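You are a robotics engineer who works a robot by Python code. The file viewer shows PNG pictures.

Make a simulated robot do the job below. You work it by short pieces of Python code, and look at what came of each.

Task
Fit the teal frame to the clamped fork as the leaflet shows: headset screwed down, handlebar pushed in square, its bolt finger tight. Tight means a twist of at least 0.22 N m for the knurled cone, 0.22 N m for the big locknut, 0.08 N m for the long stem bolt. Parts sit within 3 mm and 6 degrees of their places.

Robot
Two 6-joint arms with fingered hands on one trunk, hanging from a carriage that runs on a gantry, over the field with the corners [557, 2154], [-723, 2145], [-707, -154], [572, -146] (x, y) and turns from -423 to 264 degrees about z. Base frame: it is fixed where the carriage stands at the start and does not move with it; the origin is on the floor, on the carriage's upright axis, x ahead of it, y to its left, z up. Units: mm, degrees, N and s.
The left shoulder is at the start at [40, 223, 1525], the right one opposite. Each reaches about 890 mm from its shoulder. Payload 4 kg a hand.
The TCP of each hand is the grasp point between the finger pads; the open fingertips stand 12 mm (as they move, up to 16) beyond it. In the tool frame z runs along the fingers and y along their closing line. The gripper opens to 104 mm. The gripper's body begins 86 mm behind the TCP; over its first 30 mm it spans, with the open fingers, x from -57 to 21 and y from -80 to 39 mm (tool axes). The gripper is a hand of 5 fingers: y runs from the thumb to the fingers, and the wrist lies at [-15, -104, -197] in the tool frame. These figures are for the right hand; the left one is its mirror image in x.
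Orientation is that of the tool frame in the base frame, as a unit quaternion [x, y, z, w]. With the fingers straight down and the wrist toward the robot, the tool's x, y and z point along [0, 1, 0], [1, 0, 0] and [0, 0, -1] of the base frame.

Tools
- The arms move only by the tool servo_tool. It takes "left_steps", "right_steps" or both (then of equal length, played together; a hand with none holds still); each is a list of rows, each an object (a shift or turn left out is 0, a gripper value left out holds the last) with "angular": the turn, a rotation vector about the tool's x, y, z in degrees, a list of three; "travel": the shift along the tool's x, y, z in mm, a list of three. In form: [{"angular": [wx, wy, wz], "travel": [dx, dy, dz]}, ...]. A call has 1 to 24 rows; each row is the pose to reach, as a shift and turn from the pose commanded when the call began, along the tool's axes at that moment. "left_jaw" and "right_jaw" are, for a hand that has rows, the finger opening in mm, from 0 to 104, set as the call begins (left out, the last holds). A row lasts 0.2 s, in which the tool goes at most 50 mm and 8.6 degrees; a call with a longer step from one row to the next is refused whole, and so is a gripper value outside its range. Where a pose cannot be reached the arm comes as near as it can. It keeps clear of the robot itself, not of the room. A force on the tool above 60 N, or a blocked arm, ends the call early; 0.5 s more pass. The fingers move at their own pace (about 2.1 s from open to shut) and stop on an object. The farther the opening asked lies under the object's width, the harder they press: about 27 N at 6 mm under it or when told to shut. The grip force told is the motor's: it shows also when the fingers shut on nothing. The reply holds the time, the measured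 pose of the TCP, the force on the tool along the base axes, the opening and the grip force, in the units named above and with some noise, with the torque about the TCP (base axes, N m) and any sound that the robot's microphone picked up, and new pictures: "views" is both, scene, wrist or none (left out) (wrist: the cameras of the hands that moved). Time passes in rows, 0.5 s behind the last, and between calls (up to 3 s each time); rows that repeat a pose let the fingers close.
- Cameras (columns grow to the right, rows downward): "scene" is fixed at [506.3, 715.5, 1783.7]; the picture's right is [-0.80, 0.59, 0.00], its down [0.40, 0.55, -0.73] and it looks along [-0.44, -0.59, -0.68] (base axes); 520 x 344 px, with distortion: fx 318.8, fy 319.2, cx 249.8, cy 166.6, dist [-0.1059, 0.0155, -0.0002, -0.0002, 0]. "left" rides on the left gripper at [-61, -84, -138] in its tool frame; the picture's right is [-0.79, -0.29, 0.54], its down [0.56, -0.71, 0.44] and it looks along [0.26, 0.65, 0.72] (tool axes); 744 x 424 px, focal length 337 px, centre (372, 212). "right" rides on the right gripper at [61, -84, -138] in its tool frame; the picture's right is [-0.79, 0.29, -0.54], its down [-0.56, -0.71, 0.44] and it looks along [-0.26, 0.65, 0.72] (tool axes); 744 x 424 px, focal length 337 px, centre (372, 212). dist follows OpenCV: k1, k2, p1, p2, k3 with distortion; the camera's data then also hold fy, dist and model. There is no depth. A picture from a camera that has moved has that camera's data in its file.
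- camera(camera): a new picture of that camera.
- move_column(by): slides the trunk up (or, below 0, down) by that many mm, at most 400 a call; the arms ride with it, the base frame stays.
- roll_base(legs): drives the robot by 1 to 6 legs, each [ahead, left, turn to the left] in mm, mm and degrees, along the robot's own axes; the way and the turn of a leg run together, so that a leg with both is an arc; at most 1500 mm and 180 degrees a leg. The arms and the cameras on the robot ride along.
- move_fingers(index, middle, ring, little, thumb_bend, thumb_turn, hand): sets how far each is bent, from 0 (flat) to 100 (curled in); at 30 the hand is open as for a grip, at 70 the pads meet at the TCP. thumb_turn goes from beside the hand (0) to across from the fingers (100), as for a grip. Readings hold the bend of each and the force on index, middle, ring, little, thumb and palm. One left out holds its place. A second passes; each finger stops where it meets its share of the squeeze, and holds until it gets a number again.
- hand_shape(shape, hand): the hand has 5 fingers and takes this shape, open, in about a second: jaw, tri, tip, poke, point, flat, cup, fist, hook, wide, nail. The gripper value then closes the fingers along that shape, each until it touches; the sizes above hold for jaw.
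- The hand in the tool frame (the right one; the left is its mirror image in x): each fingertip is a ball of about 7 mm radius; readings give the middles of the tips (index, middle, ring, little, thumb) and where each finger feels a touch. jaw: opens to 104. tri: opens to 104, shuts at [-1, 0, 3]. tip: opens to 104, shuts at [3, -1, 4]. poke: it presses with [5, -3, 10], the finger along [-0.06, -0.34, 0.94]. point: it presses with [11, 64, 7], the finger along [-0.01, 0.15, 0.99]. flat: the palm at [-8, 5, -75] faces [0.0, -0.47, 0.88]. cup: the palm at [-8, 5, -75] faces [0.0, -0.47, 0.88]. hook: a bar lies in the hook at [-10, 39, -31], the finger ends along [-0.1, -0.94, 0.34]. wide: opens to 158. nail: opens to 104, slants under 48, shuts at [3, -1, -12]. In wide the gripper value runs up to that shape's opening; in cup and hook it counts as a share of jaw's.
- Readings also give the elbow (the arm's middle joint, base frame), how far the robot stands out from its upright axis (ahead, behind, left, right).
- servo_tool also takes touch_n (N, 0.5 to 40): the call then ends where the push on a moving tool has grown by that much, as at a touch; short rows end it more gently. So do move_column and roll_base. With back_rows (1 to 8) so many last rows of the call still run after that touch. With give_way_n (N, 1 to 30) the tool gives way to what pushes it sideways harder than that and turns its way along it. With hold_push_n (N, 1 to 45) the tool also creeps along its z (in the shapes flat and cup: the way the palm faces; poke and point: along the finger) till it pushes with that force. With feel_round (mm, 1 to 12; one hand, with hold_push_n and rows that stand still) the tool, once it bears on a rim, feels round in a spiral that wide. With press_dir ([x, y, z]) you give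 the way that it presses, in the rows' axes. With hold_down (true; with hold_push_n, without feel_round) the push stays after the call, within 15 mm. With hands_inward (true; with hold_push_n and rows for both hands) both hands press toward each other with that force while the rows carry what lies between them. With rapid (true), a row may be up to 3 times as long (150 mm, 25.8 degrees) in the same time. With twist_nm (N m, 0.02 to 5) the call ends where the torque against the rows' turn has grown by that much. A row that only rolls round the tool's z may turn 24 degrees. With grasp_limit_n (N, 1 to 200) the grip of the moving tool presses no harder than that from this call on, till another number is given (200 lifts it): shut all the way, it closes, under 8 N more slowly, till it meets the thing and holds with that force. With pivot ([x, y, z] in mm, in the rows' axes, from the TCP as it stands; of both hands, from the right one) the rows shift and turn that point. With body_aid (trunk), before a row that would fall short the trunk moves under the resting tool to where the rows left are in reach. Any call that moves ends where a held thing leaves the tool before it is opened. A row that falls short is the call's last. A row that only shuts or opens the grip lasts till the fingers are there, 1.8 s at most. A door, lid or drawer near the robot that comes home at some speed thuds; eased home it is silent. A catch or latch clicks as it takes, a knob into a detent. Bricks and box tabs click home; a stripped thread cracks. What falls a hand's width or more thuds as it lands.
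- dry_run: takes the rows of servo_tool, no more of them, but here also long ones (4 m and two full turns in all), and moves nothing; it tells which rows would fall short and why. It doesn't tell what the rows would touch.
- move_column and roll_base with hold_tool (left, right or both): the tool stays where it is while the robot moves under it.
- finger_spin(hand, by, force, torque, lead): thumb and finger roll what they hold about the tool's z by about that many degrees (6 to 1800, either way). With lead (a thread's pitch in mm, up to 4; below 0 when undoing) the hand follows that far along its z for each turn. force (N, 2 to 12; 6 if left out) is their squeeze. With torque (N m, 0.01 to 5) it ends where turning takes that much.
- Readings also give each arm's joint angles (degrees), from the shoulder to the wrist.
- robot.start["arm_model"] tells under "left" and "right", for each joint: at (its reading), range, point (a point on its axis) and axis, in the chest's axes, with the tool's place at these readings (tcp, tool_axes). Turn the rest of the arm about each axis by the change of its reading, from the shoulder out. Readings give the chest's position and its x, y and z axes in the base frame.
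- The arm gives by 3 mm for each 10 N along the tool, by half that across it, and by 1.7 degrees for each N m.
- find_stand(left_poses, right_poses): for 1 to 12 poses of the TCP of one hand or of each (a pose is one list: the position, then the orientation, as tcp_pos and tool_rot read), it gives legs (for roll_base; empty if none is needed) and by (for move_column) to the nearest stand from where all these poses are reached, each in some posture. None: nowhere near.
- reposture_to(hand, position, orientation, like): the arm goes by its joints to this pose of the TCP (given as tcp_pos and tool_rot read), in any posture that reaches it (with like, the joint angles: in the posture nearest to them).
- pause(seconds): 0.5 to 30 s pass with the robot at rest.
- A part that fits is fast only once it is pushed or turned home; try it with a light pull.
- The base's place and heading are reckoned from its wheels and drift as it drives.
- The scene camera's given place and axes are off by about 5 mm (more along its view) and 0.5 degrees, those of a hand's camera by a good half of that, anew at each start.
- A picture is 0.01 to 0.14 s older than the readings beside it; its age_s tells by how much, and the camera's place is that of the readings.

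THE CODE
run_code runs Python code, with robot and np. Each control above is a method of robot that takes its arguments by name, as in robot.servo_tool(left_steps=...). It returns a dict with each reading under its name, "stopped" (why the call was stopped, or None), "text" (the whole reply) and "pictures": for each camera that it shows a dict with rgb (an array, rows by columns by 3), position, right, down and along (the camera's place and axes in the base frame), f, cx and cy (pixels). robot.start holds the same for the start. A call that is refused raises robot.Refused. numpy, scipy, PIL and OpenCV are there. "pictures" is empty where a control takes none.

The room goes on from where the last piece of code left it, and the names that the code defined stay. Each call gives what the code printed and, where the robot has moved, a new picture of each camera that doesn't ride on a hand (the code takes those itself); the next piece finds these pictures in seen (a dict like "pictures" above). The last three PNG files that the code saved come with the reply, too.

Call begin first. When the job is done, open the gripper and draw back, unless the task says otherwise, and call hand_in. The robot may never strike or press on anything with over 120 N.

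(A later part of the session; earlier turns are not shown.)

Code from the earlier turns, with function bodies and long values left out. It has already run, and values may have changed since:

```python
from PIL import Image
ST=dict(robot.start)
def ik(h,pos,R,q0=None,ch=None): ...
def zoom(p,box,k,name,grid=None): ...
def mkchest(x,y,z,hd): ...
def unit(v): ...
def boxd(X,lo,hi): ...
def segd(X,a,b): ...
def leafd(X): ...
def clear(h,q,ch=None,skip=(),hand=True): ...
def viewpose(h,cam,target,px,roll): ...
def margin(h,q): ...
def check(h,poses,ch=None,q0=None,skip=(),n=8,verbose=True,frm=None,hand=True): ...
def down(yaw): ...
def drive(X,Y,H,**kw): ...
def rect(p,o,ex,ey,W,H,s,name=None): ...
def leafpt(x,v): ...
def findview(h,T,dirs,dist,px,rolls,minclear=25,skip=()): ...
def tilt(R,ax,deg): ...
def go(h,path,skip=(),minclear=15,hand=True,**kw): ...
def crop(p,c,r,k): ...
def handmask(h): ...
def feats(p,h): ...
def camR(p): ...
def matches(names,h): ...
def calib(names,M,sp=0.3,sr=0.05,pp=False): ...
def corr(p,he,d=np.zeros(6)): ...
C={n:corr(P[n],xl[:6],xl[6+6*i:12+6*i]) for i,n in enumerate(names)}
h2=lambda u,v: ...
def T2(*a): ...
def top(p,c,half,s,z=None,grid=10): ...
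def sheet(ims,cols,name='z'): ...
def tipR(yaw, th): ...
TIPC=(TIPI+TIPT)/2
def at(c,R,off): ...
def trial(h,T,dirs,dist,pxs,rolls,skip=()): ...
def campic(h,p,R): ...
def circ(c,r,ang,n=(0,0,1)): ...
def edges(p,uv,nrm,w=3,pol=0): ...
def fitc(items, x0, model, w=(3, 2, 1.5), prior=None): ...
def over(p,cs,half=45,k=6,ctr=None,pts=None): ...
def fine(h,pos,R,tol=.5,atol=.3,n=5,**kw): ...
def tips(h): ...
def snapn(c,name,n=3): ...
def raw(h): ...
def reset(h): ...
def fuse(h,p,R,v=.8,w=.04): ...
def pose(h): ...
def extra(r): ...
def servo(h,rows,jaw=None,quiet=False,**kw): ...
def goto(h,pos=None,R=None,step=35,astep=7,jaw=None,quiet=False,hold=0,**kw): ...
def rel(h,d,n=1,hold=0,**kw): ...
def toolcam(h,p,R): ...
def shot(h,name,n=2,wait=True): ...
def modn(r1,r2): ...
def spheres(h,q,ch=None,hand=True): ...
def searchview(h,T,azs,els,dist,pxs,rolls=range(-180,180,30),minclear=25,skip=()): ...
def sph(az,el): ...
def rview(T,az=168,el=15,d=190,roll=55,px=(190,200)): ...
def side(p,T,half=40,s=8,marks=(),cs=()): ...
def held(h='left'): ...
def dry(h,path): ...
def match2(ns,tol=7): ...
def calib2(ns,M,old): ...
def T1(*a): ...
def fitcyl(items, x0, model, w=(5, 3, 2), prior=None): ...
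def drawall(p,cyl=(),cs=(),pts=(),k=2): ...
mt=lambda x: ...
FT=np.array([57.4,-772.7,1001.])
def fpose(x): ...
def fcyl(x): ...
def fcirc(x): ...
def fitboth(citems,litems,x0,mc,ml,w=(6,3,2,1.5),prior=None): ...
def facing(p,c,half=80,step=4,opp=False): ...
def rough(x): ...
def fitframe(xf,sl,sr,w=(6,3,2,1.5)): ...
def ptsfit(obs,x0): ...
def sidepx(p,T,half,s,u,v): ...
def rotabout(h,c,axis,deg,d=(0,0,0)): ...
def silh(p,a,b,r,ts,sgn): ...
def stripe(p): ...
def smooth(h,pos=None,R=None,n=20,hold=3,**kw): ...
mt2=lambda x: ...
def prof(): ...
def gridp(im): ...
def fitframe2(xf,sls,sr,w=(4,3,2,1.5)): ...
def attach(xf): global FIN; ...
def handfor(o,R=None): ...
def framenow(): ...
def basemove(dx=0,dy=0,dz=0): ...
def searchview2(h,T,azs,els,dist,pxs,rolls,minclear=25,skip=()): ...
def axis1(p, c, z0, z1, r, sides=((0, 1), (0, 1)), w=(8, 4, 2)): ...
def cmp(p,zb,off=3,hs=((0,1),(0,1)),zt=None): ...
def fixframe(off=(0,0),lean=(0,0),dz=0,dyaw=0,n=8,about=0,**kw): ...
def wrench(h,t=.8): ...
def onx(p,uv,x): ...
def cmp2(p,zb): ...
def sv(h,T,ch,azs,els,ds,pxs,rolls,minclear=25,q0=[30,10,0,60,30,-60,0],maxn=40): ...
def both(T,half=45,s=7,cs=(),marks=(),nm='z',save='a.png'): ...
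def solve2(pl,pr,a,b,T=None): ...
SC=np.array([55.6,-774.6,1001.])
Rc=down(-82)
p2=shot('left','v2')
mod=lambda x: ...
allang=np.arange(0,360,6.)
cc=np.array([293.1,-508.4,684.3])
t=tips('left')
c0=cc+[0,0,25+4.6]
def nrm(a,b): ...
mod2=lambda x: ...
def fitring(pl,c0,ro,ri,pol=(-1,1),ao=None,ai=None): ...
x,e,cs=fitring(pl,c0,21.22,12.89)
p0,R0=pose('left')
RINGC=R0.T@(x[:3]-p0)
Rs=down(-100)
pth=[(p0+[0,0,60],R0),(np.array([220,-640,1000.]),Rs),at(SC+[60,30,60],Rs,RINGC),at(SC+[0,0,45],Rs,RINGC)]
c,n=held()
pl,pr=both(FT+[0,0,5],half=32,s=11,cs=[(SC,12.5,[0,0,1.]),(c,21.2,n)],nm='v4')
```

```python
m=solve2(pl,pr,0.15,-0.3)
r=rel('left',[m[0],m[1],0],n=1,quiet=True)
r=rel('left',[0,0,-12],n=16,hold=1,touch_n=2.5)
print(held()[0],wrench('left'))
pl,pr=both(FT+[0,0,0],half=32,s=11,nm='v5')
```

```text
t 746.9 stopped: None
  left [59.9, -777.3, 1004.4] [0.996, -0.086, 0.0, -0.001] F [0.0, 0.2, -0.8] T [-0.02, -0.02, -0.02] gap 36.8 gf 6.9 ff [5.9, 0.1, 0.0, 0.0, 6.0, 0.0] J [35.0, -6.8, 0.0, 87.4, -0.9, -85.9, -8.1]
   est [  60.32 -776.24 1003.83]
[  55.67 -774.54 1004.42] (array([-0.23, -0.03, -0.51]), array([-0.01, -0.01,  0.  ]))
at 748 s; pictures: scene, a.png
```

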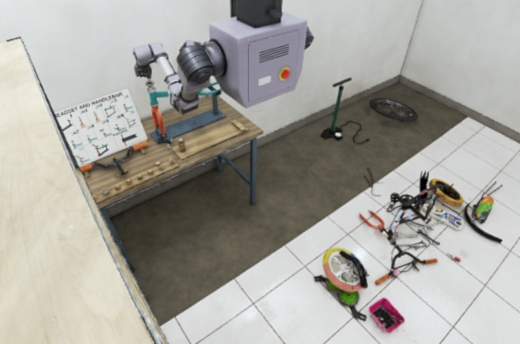

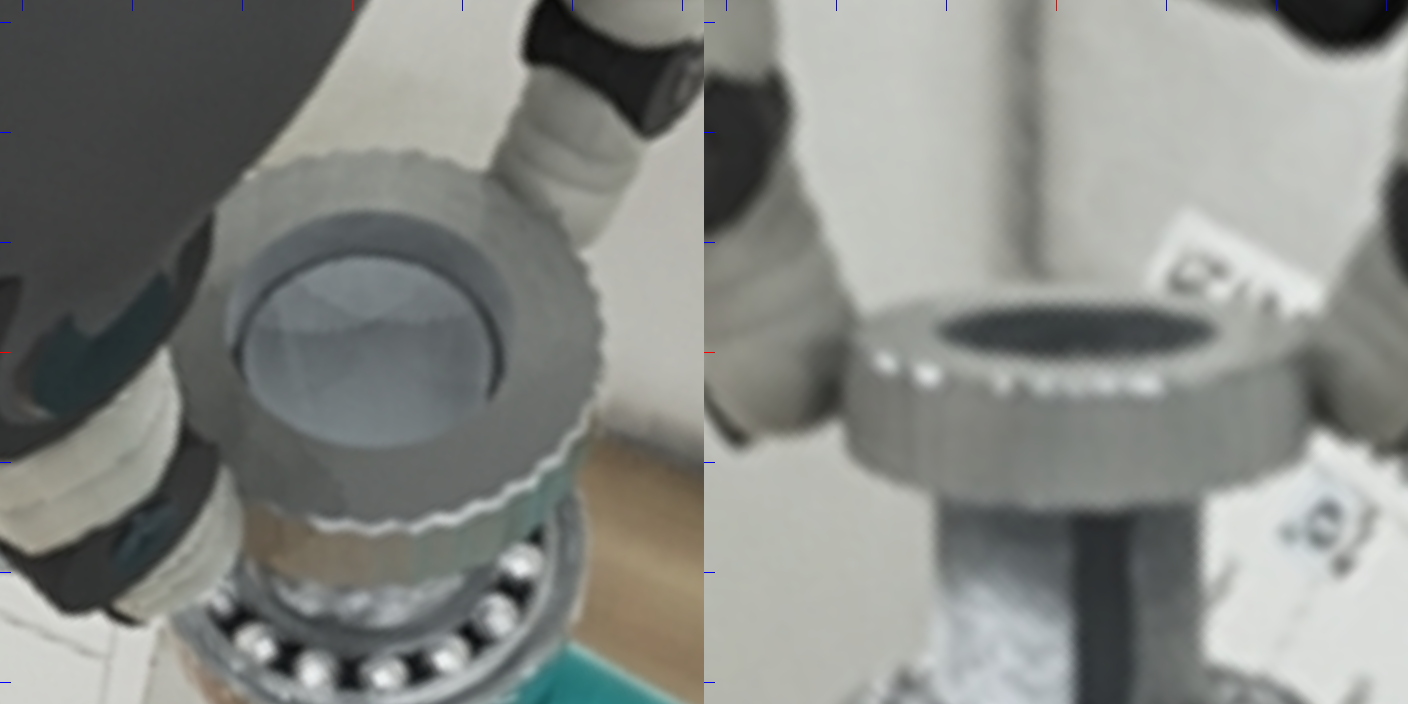

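```python
r=rel('left',[0,0.2,-24],n=22,hold=1,touch_n=2.5)
print(held()[0],wrench('left'))
pl,pr=both(FT+[0,0,-15],half=32,s=11,nm='v6')
```

```text
t 752.9 stopped: stopped in row 21 (left hand): the force on the tool changed by as much as was asked; the commanded pose now lies on the row's line, as far along as the tool got
  left [60.5, -776.1, 985.0] [0.996, -0.086, 0.0, -0.001] F [0.2, 1.3, 0.2] T [-0.02, 0.02, 0.0] gap 37.0 gf 7.1 ff [6.3, 0.0, 0.0, 0.1, 6.4, 0.0] J [33.6, -6.7, 0.0, 86.1, -0.7, -83.1, -8.2]
   est [  60.37 -775.98  985.  ]
   >> ["stopped in row 21 (left hand): the force on the tool changed by as much as was asked; the commanded pose now lies on the row's line, as far along as the tool got"]
[  55.72 -774.29  985.58] (array([0.24, 0.18, 0.41]), array([ 0.  ,  0.  , -0.03]))
at 754 s; pictures: scene, a.png
```

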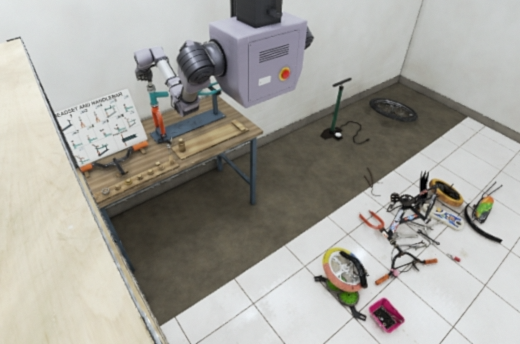

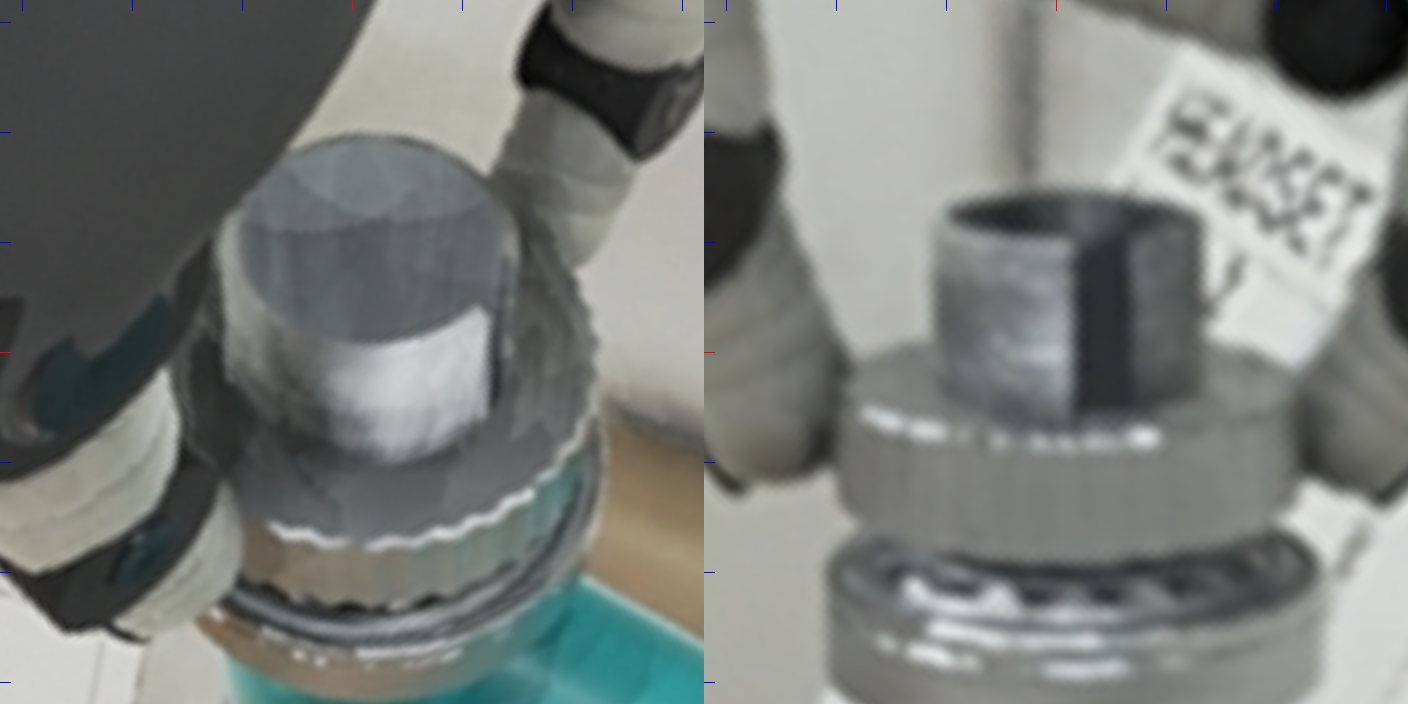

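```python
pv=RINGC+[0,0,5.]
def turnrows(deg,step=10,dz=0):
    n=int(np.ceil(abs(deg)/step));return [{'angular':[0,0,deg*k/n],'travel':[0,0,dz*k/n]} for k in range(1,n+1)]
c,n=held()
check('left',[rotabout('left',c,[0,0,-1],a) for a in (30,60,90,120)],skip=('fork','frame'))
print(ST.get("left joints allow a turn about the tool's z of"))
r=servo('left',turnrows(80,8),pivot=pv.tolist(),hold_push_n=3,twist_nm=0.15)
print(held()[0],wrench('left'))
pl,pr=both(FT+[0,0,-15],half=32,s=11,nm='v7')
```

```text
check left err 28.7 margin 6 dq 21 clear (127, 'leaf', 'f3') q [  73.   -1.    0.   16.   29. -109. -124.]
[90.0, -120.0]
t 756.8 stopped: None
  left [54.8, -779.3, 984.1] [0.708, -0.707, 0.0, 0.001] F [-0.2, 1.5, 2.1] T [0.01, 0.07, 0.04] gap 37.0 gf 6.8 ff [6.9, 0.1, 0.0, 0.1, 6.2, 0.1] J [57.2, 3.3, 0.0, 47.6, 40.1, -103.2, -82.6]
   est [  54.8 -779.3  984.1]
[  55.67 -774.43  984.67] (array([-0.33,  1.43,  0.96]), array([0.05, 0.03, 0.02]))
at 758 s; pictures: scene, a.png
```

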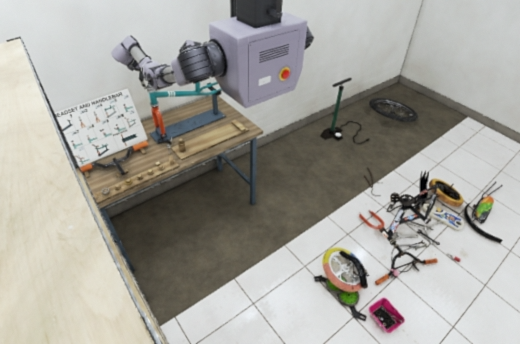

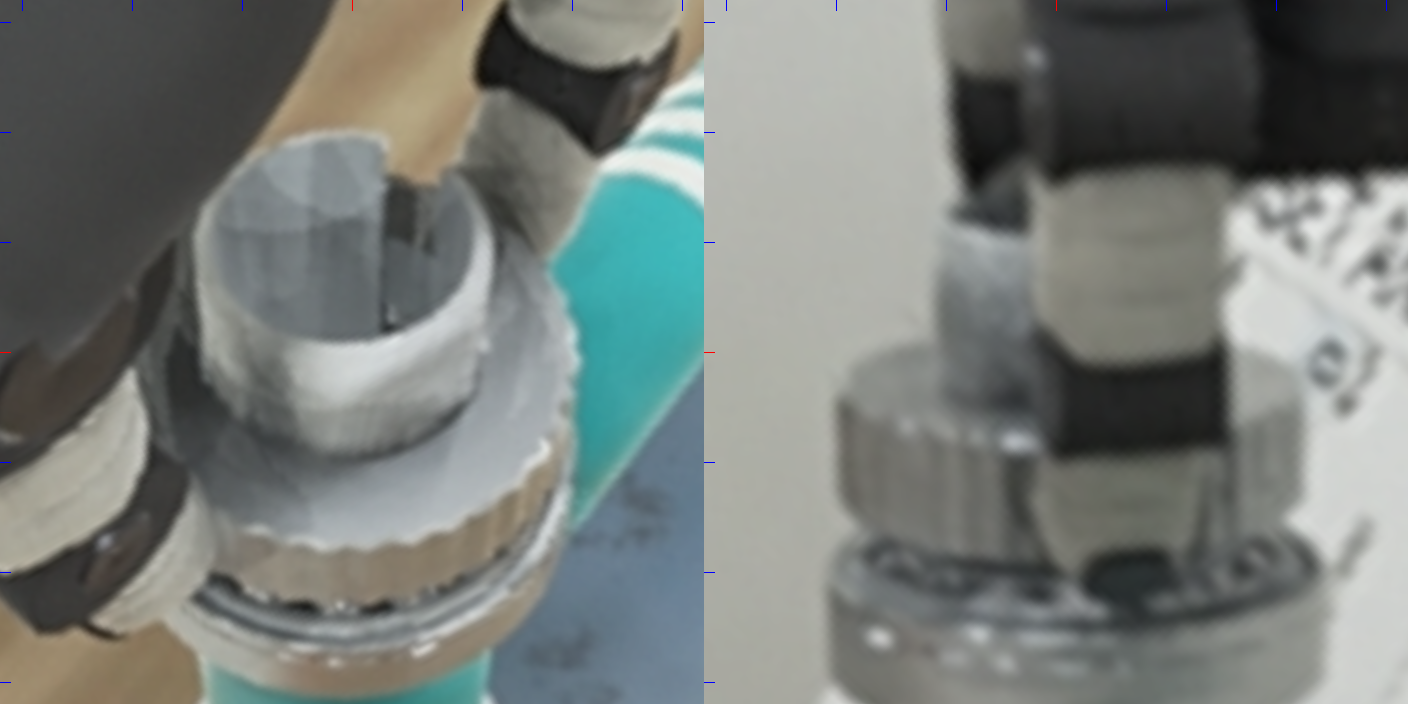

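```python
SC=np.array([55.7,-774.0,1001.])
def stroke(ztop,deg=85,grip=7,push=3,tw=.15,opn=48,shut=25,yaw0=-95,step=8.5,off=None,ax=None,show=True):
    ax=SC if ax is None else ax;off=RINGC if off is None else off
    pv=off+[0,0,5.]
    p0,R0=pose('left');y=np.degrees(np.arctan2(R0[1,1],R0[0,1]));back=(yaw0-y+180)%360-180
    r=rel('left',[0,0,0],n=1,hold=1,jaw=opn,quiet=True)
    if abs(back)>1: r=servo('left',turnrows(-back,16),pivot=pv.tolist(),quiet=True)
    r=goto('left',*at([ax[0],ax[1],ztop],down(yaw0),off),quiet=True,hold=1)
    r=rel('left',[0,0,0],n=1,hold=2,jaw=shut,grasp_limit_n=grip,quiet=True)
    F1=np.array(r['left_ft_force']);g=r['left_finger_gap']
    kw=dict(hold_push_n=push) if push else {}
    r=servo('left',turnrows(deg,step),pivot=pv.tolist(),twist_nm=tw,quiet=True,**kw)
    p0,R0=pose('left');y=np.degrees(np.arctan2(R0[1,1],R0[0,1]))
    if show: print('gap',g,'F',F1,'-> turned',round((yaw0-y)%360),'z',(p0+R0@off).round(1),'F',r['left_ft_force'],'T',r['left_wrist_torque'],'ff',r['left_finger forces'],'STOP' if r['stopped'] else '')
    return r
for i in range(4):
    r=stroke(985.3-.25*i)
    if r['stopped']: break
r=rel('left',[0,0,0],n=1,hold=1,jaw=48,quiet=True)
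r=servo('left',turnrows(-80,16),pivot=pv.tolist(),quiet=True)
old=C['v6r'];pl,pr=both(FT+[0,0,-15],half=32,s=11,nm='v8')
Image.fromarray(np.hstack([side(q,FT+[0,0,-15],32,11) for q in (old,pr)])).save('a.png')
```

```text
gap 37.2 F [-1.6  0.3 -0.3] -> turned 85 z [  56.9 -773.7  984.1] F [0.5, -1.1, 1.3] T [0.02, -0.02, 0.01] ff [6.1, 0.1, 0.0, 0.1, 7.1, 0.0] 
gap 36.3 F [-1.  -0.1 -0.5] -> turned 85 z [  56.1 -772.8  982.8] F [2.2, 2.8, 3.2] T [0.01, -0.06, 0.04] ff [6.2, 0.1, 0.1, 0.0, 8.0, 0.0] 
gap 36.7 F [ 0.1 -0.7  0.1] -> turned 85 z [  56.3 -772.4  984. ] F [2.8, 1.8, 2.2] T [0.01, -0.03, 0.06] ff [5.7, 0.0, 0.1, 0.0, 7.9, 0.0] 
gap 36.5 F [-0.8  0.8  0.3] -> turned 85 z [  56.1 -772.8  982.2] F [1.4, 2.8, 1.8] T [0.01, 0.05, 0.0] ff [6.2, 0.0, 0.0, 0.0, 6.7, 0.1]
at 794 s; pictures: scene, a.png
```

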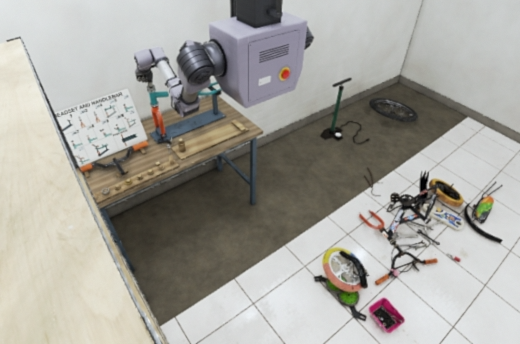

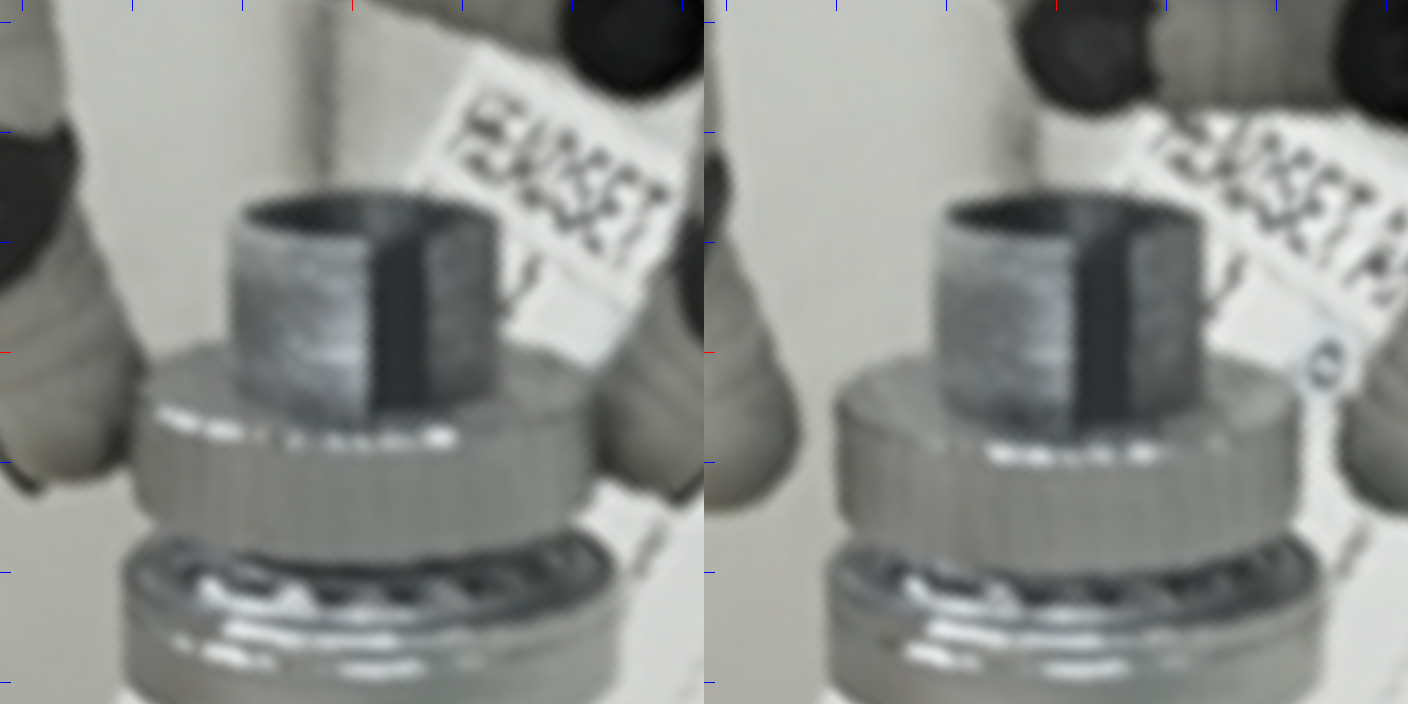

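```python
zt=984.3
for i in range(8):
    r=stroke(zt,push=2);zt-=.25
    if r['stopped']: break
r=rel('left',[0,0,0],n=1,hold=1,jaw=48,quiet=True)
p0,R0=pose('left');y=np.degrees(np.arctan2(R0[1,1],R0[0,1]))
r=servo('left',turnrows(-((-100-y)%360),16),pivot=pv.tolist(),quiet=True)
old=pr;pl,pr=both(FT+[0,0,-15],half=32,s=11,nm='v9')
Image.fromarray(np.hstack([side(q,FT+[0,0,-15],32,11) for q in (old,pr)])).save('a.png')
```

```text
gap 36.8 F [-0.2  0.8 -0.4] -> turned 85 z [  55.7 -772.6  983.7] F [3.0, 3.4, 0.6] T [0.06, 0.02, 0.04] ff [5.2, 0.0, 0.0, 0.0, 6.6, 0.0] 
gap 36.4 F [-0.4  1.4 -0.7] -> turned 85 z [  56.1 -774.   985.2] F [1.8, 2.5, 1.3] T [0.03, 0.02, 0.01] ff [6.2, 0.0, 0.0, 0.0, 6.7, 0.1] 
gap 37.9 F [-0.6 -0.4 -0.3] -> turned 85 z [  55.9 -774.4  983.8] F [-0.2, 2.0, 1.7] T [0.01, 0.02, 0.03] ff [7.0, 0.0, 0.0, 0.0, 6.8, 0.0] 
gap 37.0 F [-0.5 -0.8  0.4] -> turned 85 z [  56.3 -770.8  982.6] F [0.7, 2.6, 2.6] T [0.01, -0.02, 0.03] ff [6.4, 0.0, 0.0, 0.0, 7.7, 0.0] 
gap 38.4 F [-0.2  1.   0.3] -> turned 85 z [  54.6 -774.1  980.8] F [0.1, 1.5, 0.0] T [-0.01, 0.04, 0.05] ff [6.6, 0.1, 0.1, 0.1, 6.7, 0.0] 
gap 35.5 F [-0.2 -0.4 -0.5] -> turned 85 z [  55.8 -774.1  981.6] F [0.1, 1.9, 2.1] T [0.0, 0.01, 0.07] ff [7.0, 0.0, 0.1, 0.1, 6.8, 0.0] 
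gap 35.9 F [-0.5 -0.9 -0.1] -> turned 85 z [  55.7 -773.4  981.2] F [-0.3, 0.7, 1.6] T [-0.01, -0.02, 0.07] ff [6.7, 0.0, 0.1, 0.1, 6.4, 0.1] 
gap 37.2 F [-0.1 -0.2  0.1] -> turned 85 z [  56.3 -773.8  979.7] F [-0.4, 3.5, 1.1] T [0.01, -0.01, 0.07] ff [7.6, 0.0, 0.0, 0.0, 7.8, 0.1]
at 861 s; pictures: scene, a.png
```

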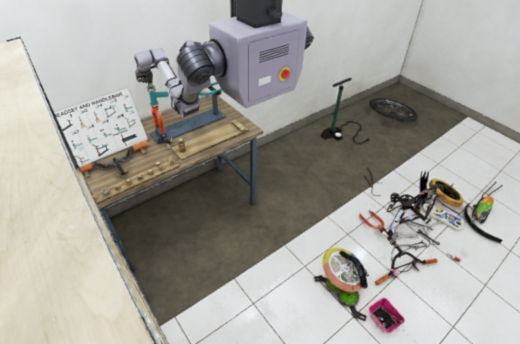

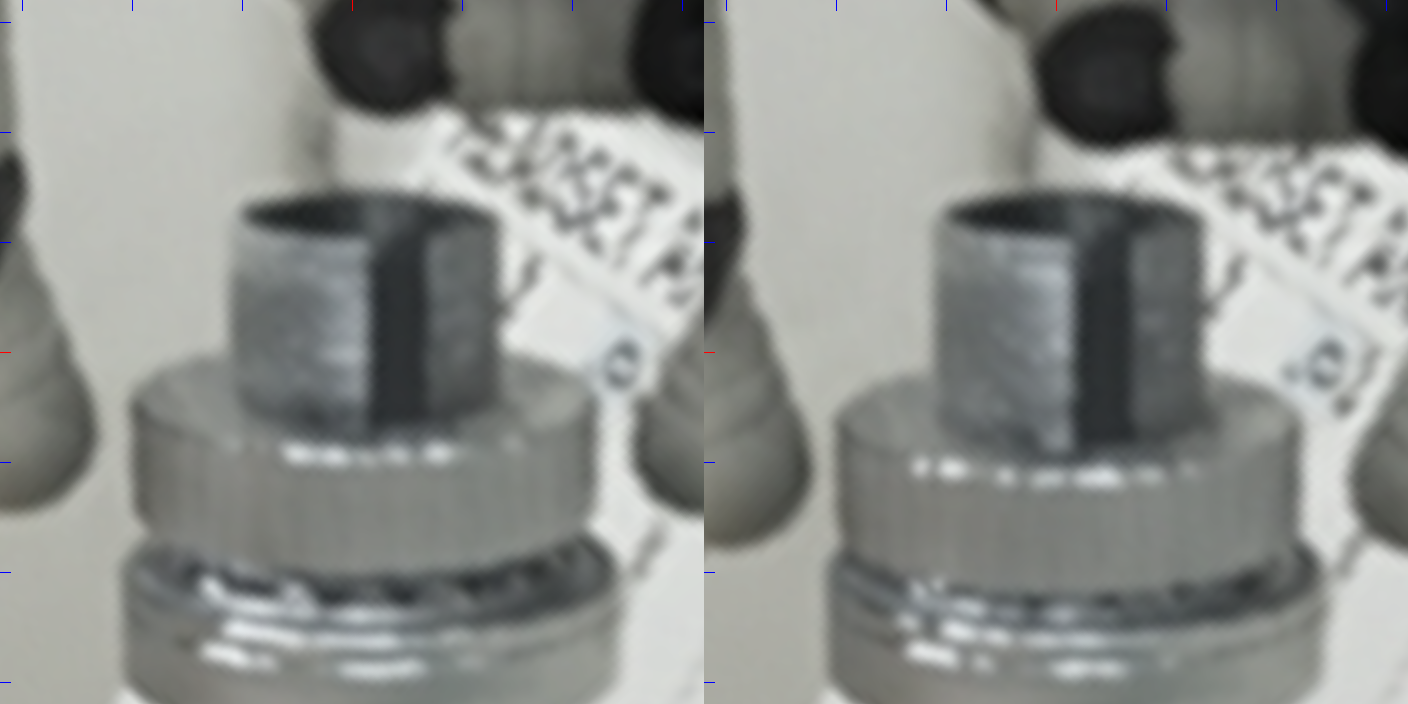

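```python
zt=982.5
for i in range(8):
    r=stroke(zt,push=2,grip=10);zt-=.25
    if r['stopped'] or r['left_wrist_torque'][2]>.14: break
print(wrench('left'))
old=pr;pl,pr=both(FT+[0,0,-15],half=32,s=11,nm='v10')
Image.fromarray(np.hstack([side(q,FT+[0,0,-15],32,11) for q in (pl,pr)])).save('a.png')
```

```text
gap 38.4 F [-1.3 -0.7  0.1] -> turned 85 z [  56.4 -773.6  981.6] F [0.9, 1.7, 0.3] T [0.02, 0.0, 0.04] ff [9.2, 0.1, 0.1, 0.0, 9.8, 0.1] 
gap 37.8 F [-0.9  0.5  0.6] -> turned 85 z [  56.6 -773.9  980.1] F [-0.3, 2.2, 1.0] T [-0.02, 0.01, 0.04] ff [9.2, 0.1, 0.1, 0.1, 8.8, 0.1] 
gap 38.5 F [-0.5  0.4 -0.6] -> turned 85 z [  57.4 -774.5  980.1] F [0.6, 2.4, 3.2] T [-0.01, 0.01, 0.1] ff [9.6, 0.0, 0.1, 0.1, 9.9, 0.0] 
t 891.9 stopped: stopped in row 10 (left hand): the torque grew by the amount asked; the commanded pose is now the measured one
  left [55.4, -778.3, 979.4] [0.757, -0.654, 0.0, -0.003] F [0.6, 2.9, 1.1] T [0.0, -0.01, 0.2] gap 38.0 gf 10.0 ff [8.0, 0.0, 0.0, 0.1, 9.4, 0.1] J [52.5, 3.5, 0.0, 55.9, 39.5, -101.1, -73.8]
   est [  55.4 -778.3  979.4]
   >> ['stopped in row 10 (left hand): the torque grew by the amount asked; the commanded pose is now the measured one']
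gap 38.0 F [ 0.1 -0.1  0. ] -> turned 77 z [  55.6 -773.4  980. ] F [0.6, 2.9, 1.1] T [0.0, -0.01, 0.2] ff [8.0, 0.0, 0.0, 0.1, 9.4, 0.1] STOP
(array([1.51, 1.72, 0.4 ]), array([ 0.02, -0.01,  0.14]))
at 893 s; pictures: scene, a.png
```

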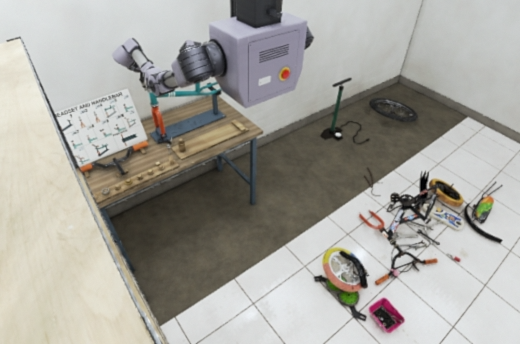

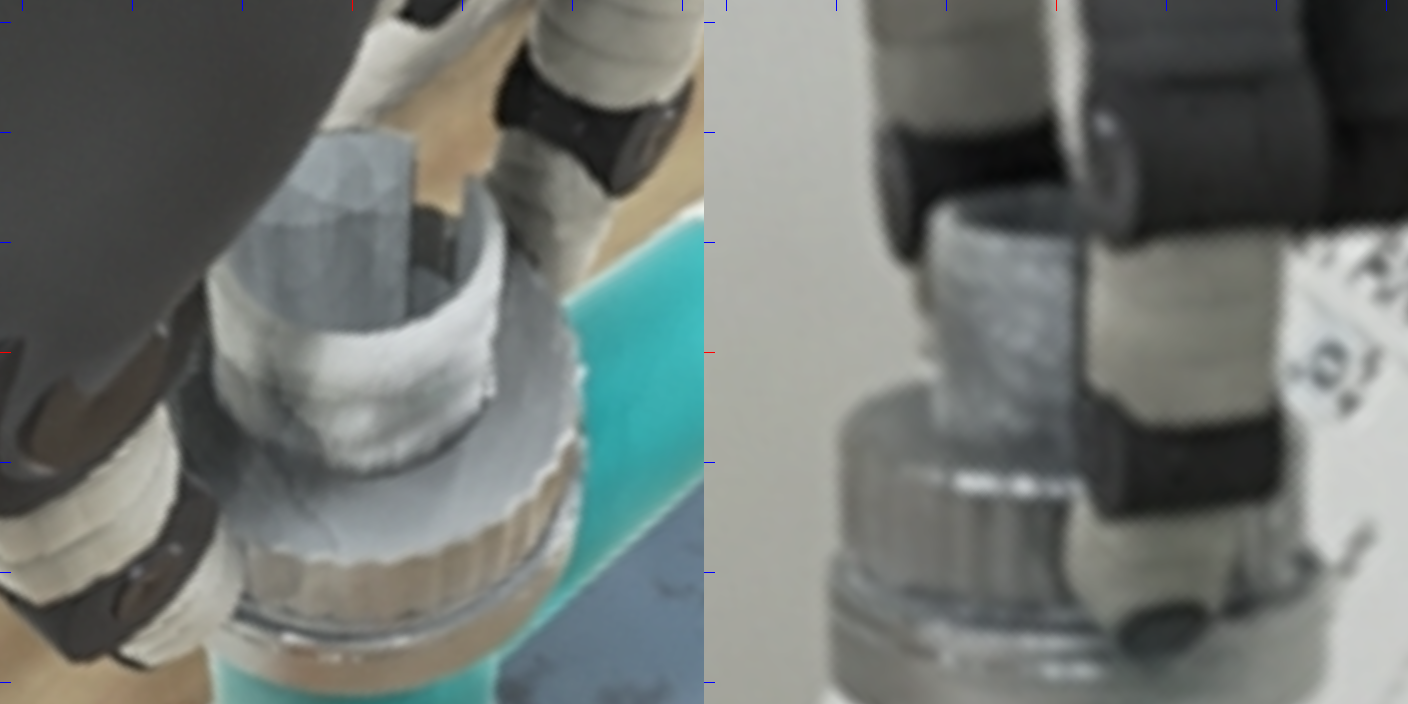

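```python
def regrip(ztop,grip,opn=48,shut=22,yaw0=-97,off=None,ax=None):
    ax=SC if ax is None else ax;off=RINGC if off is None else off;pv=off+[0,0,5.]
    p0,R0=pose('left');y=np.degrees(np.arctan2(R0[1,1],R0[0,1]));back=(yaw0-y+180)%360-180
    r=rel('left',[0,0,0],n=1,hold=1,jaw=opn,quiet=True)
    if abs(back)>1: r=servo('left',turnrows(-back,16),pivot=pv.tolist(),quiet=True)
    r=goto('left',*at([ax[0],ax[1],ztop],down(yaw0),off),quiet=True,hold=1)
    r=rel('left',[0,0,0],n=1,hold=4,jaw=shut,grasp_limit_n=grip)
    print(r['left_touch'] if 'left_touch' in r else None)
def tighten(target,stepdeg=3,maxdeg=80,off=None):
    off=RINGC if off is None else off;pv=off+[0,0,5.];tot=0;log=[]
    while tot<maxdeg:
        r=servo('left',turnrows(stepdeg,stepdeg/2),pivot=pv.tolist(),quiet=True);tot+=stepdeg
        T1=np.array(r['left_wrist_torque']);F,T=wrench('left',.5);p0,R0=pose('left')
        tz=(T[2]+T1[2])/2+np.cross(-R0@off/1000,F)[2];log.append(round(float(tz),2))
        if tz>target or r['stopped']: break
    print('deg',tot,log,'F',F,'ff',ST['left_finger forces'],ST.get('left_touch'),ST['left_finger_gap'])
    return tz
regrip(982,16)
tz=tighten(.34)
pl,pr=both(FT+[0,0,-15],half=32,s=11,nm='v11')
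```

```text
t 898.6 stopped: None
  left [61.5, -775.6, 980.5] [0.998, -0.064, -0.001, 0.001] F [-1.4, -0.1, 0.3] T [-0.08, 0.0, 0.02] gap 36.4 gf 16.1 ff [14.3, 0.0, 0.0, 0.0, 14.0, 0.0] J [32.8, -7.3, 0.0, 86.1, -2.9, -82.1, -6.0]
   est [  60.99 -775.57  981.34]
[[-7.0, 20.8, 3.9], None, None, None, [-0.3, -20.0, 2.4]]
deg 54 [0.1, 0.19, 0.21, 0.24, 0.23, 0.26, 0.26, 0.28, 0.29, 0.29, 0.31, 0.28, 0.3, 0.32, 0.34, 0.33, 0.33, 0.35] F [0.95 2.6  0.5 ] ff [14.2, 0.0, 0.0, 0.0, 16.4, 0.1] [[-7.8, 19.8, 3.5], None, None, None, [-0.5, -21.8, 3.4]] 35.3
at 920 s; pictures: scene, a.png
```

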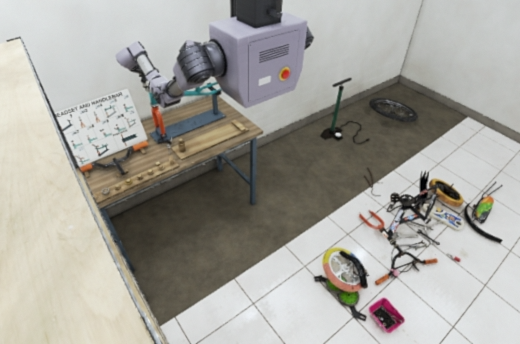

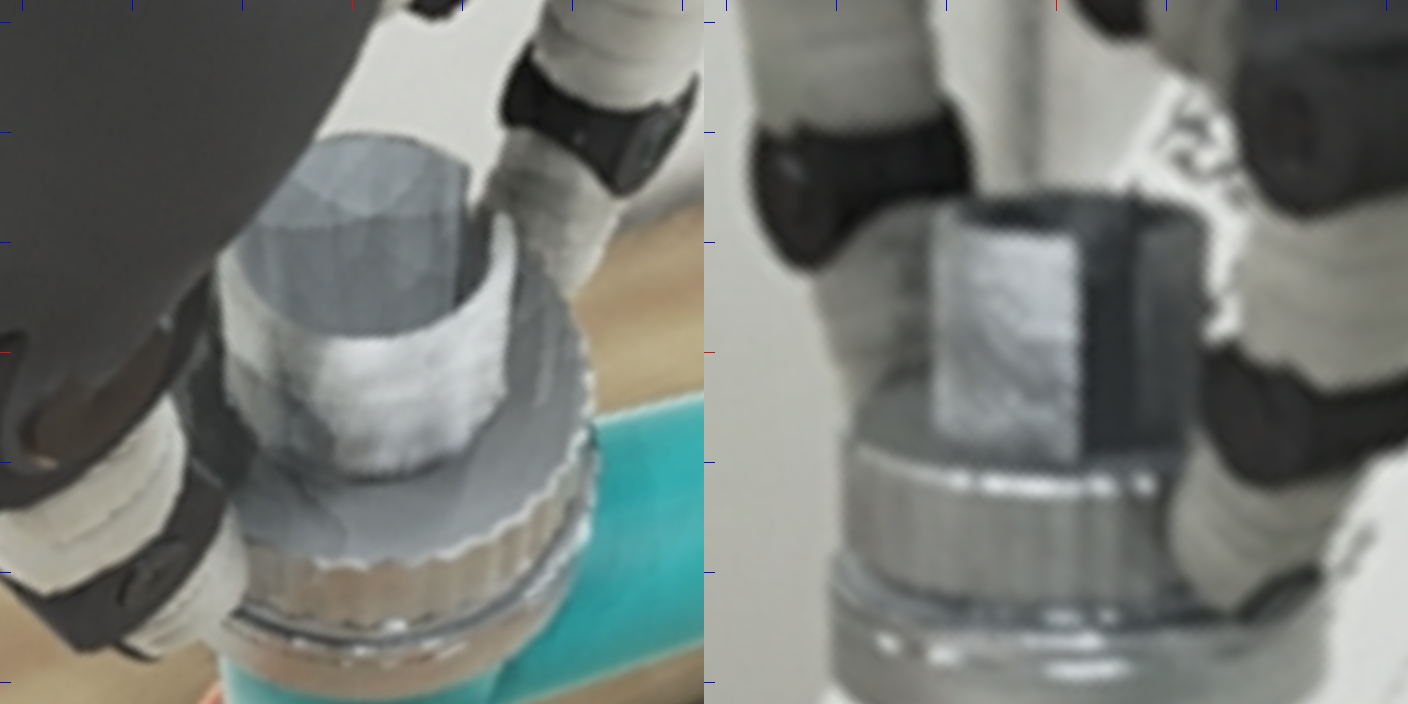

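```python
r=servo('left',turnrows(-4,2),pivot=pv.tolist(),quiet=True)
r=rel('left',[0,0,0],n=1,hold=2,jaw=54,quiet=True)
r=rel('left',[0,0,55],n=4,hold=1)
r=goto('left',None,down(-100),quiet=True)
pl,pr=both(FT+[0,0,-15],half=32,s=11,nm='v12')
Image.fromarray(np.hstack([side(q,FT+[0,0,-15],32,11) for q in (C['v9r'],pr)])).save('a.png')
Image.fromarray(np.vstack([C['u1r']['rgb'],pr['rgb']])).save('b.png')
```

```text
t 924.0 stopped: None
  left [57.5, -779.8, 1036.2] [0.878, -0.479, 0.001, -0.001] F [-0.3, -0.1, -1.1] T [0.0, 0.02, 0.0] gap 54.9 gf 0.0 ff [0.0, 0.1, 0.0, 0.1, 0.1, 0.1] J [46.4, 2.8, 0.0, 77.3, 33.5, -100.3, -45.9]
   est [  57.75 -778.4  1035.77]
at 926 s; pictures: scene, a.png, b.png
```

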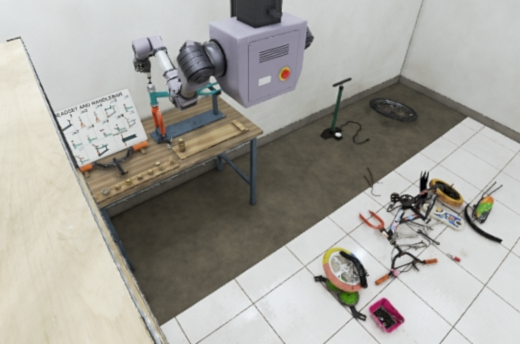

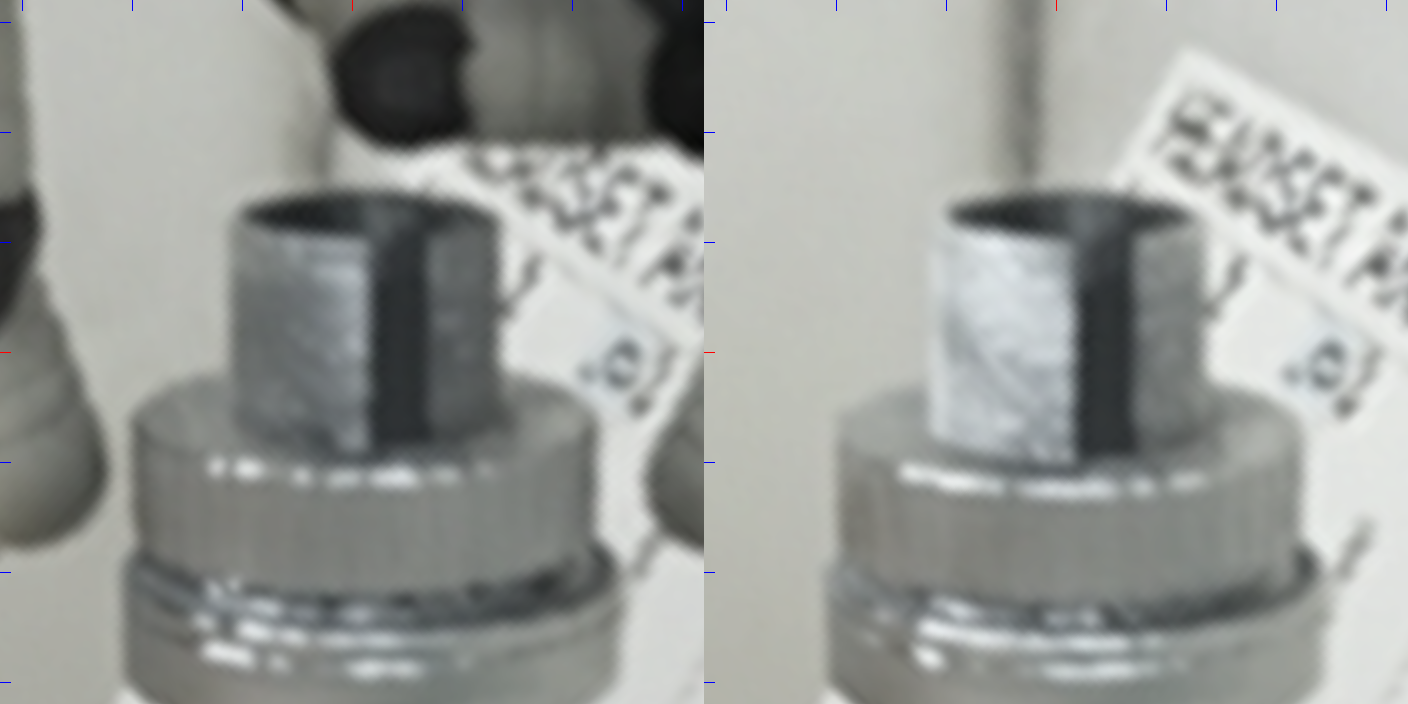

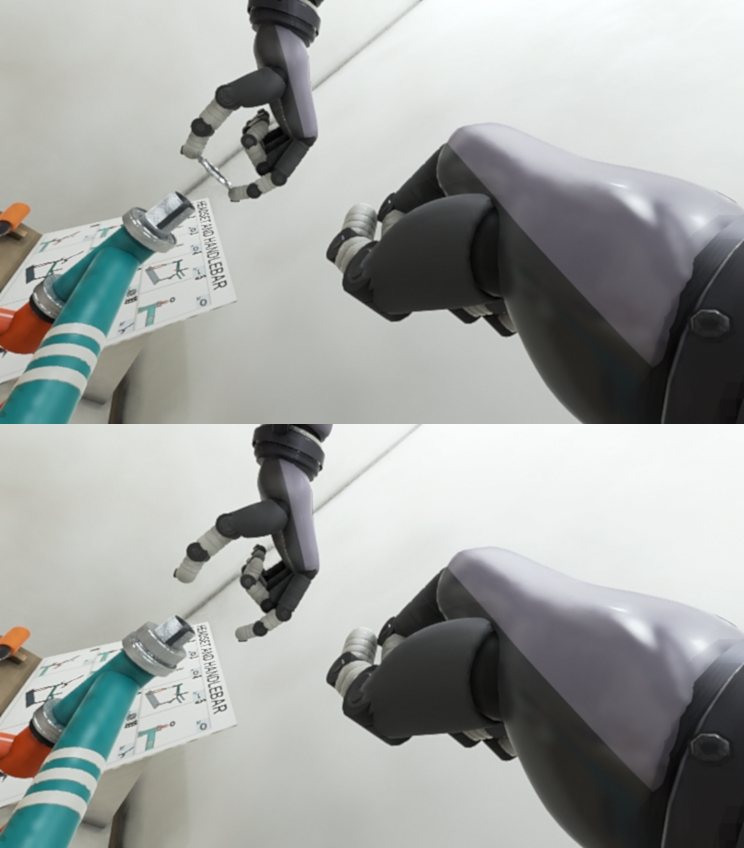

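```python
cw=np.array([351.5,-507.5,679.5]);Rw=down(-82)
r=go('left',[(np.array([200,-670,1020.]),Rw),at(cw+[20,0,150],Rw,TIPC),at(cw+[30,5,60],Rw,TIPC)],skip=('parts',),jaw=54)
pl=shot('left','w1',n=4)
r=goto('left',*at(cw+[8,-2,22],Rw,TIPC),step=20,hold=1)
p2=shot('left','w2',n=4)
mod=lambda x:[(x[:3],x[3],np.array([0,0,1.])),(x[:3],x[4],np.array([0,0,1.]))]
Image.fromarray(np.hstack([top(pl,cw,28,12),top(p2,cw,28,12)])).save('a.png')
Image.fromarray(p2['rgb']).save('b.png')
```

```text
check left err 0.0 margin 19 dq 12 clear (23, 'fork', 'f0') q [-19.  39.   0.  87.  33. -32.  11.]
t 931.1 stopped: None
  left [384.7, -500.7, 744.3] [0.998, 0.067, 0.0, 0.001] F [0.2, -0.3, 0.1] T [-0.01, 0.01, 0.02] gap 54.9 gf 0.0 ff [0.0, 0.0, 0.1, 0.0, 0.1, 0.0] J [-19.2, 39.3, 0.0, 87.4, 33.3, -32.0, 10.4]
t 932.8 stopped: None
  left [363.8, -512.3, 705.3] [0.997, 0.072, -0.001, 0.001] F [0.2, -0.5, 0.0] T [-0.01, -0.05, 0.0] gap 54.9 gf 0.0 ff [0.1, 0.0, 0.0, 0.0, 0.0, 0.0] J [-13.5, 31.8, 0.0, 80.2, 30.4, -31.2, 4.8]
   est [ 363.68 -510.54  705.23]
at 933 s; pictures: scene, a.png, b.png
```

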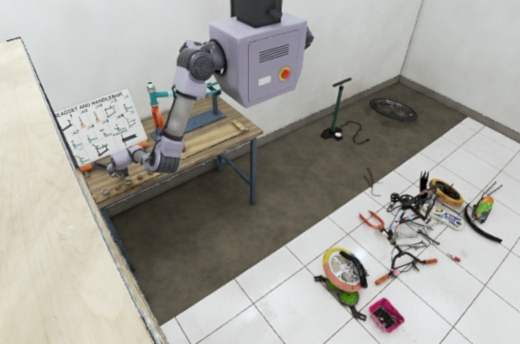

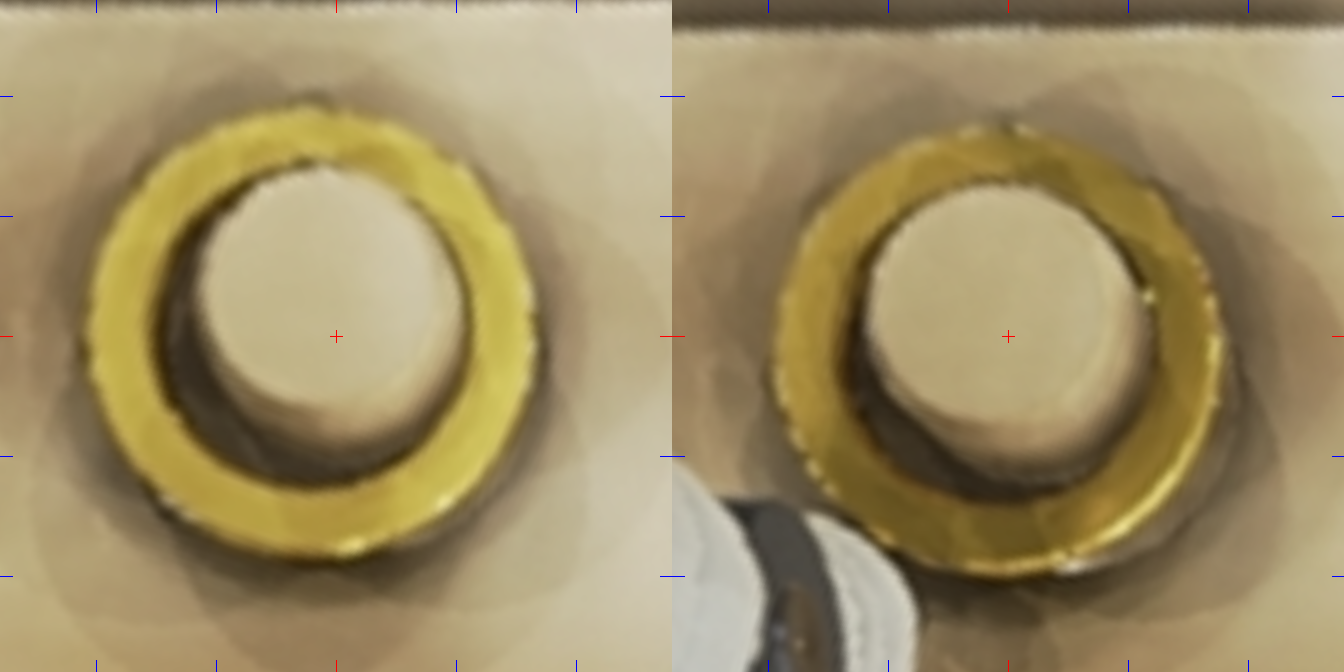

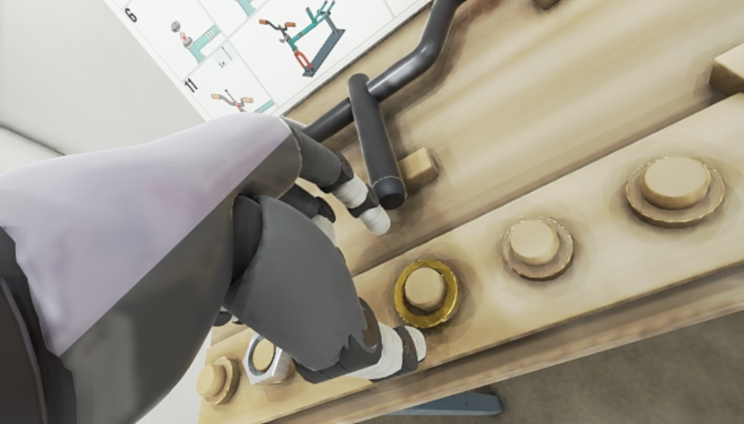

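```python
Rw=tipR(-90,0);cw=np.array([352.9,-507.0,678.4])
r=goto('left',*at(cw+[0,0,5],Rw,TIPC),step=6,hold=1)
r=rel('left',[0,0,-9],n=12,touch_n=1.5)
print(tips('left')[[0,4]],ST['left_touch'],wrench('left'))
p2=shot('left','w3',n=3)
Image.fromarray(top(p2,cw+[0,0,1],40,10)).save('a.png')
```

```text
t 934.6 stopped: None
  left [356.4, -508.7, 686.0] [0.997, 0.072, 0.0, 0.006] F [0.3, -0.3, -0.3] T [-0.01, 0.0, -0.01] gap 54.9 gf 0.1 ff [0.0, 0.1, 0.0, 0.0, 0.0, 0.1] J [-12.4, 29.2, 0.0, 76.8, 29.9, -28.5, 2.4]
   est [ 356.86 -507.52  686.82]
t 937.2 stopped: stopped in row 11 (left hand): the force on the tool changed by as much as was asked; the commanded pose now lies on the row's line, as far along as the tool got
  left [357.4, -508.7, 680.5] [0.997, 0.072, 0.0, 0.005] F [-0.1, 1.5, 1.2] T [0.03, 0.0, 0.01] gap 54.9 gf 0.0 ff [0.0, 0.0, 0.0, 0.0, 1.0, 0.0] J [-11.6, 28.8, 0.0, 75.0, 30.9, -27.8, 0.7]
   est [ 356.86 -507.52  680.5 ]
   >> ["stopped in row 11 (left hand): the force on the tool changed by as much as was asked; the commanded pose now lies on the row's line, as far along as the tool got"]
[[ 353.03 -541.96  676.99]
 [ 352.36 -473.57  677.02]] [None, None, None, None, [0.0, -35.2, 9.5]] (array([0.08, 0.09, 0.51]), array([ 0.  , -0.03,  0.02]))
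at 939 s; pictures: scene, a.png
```

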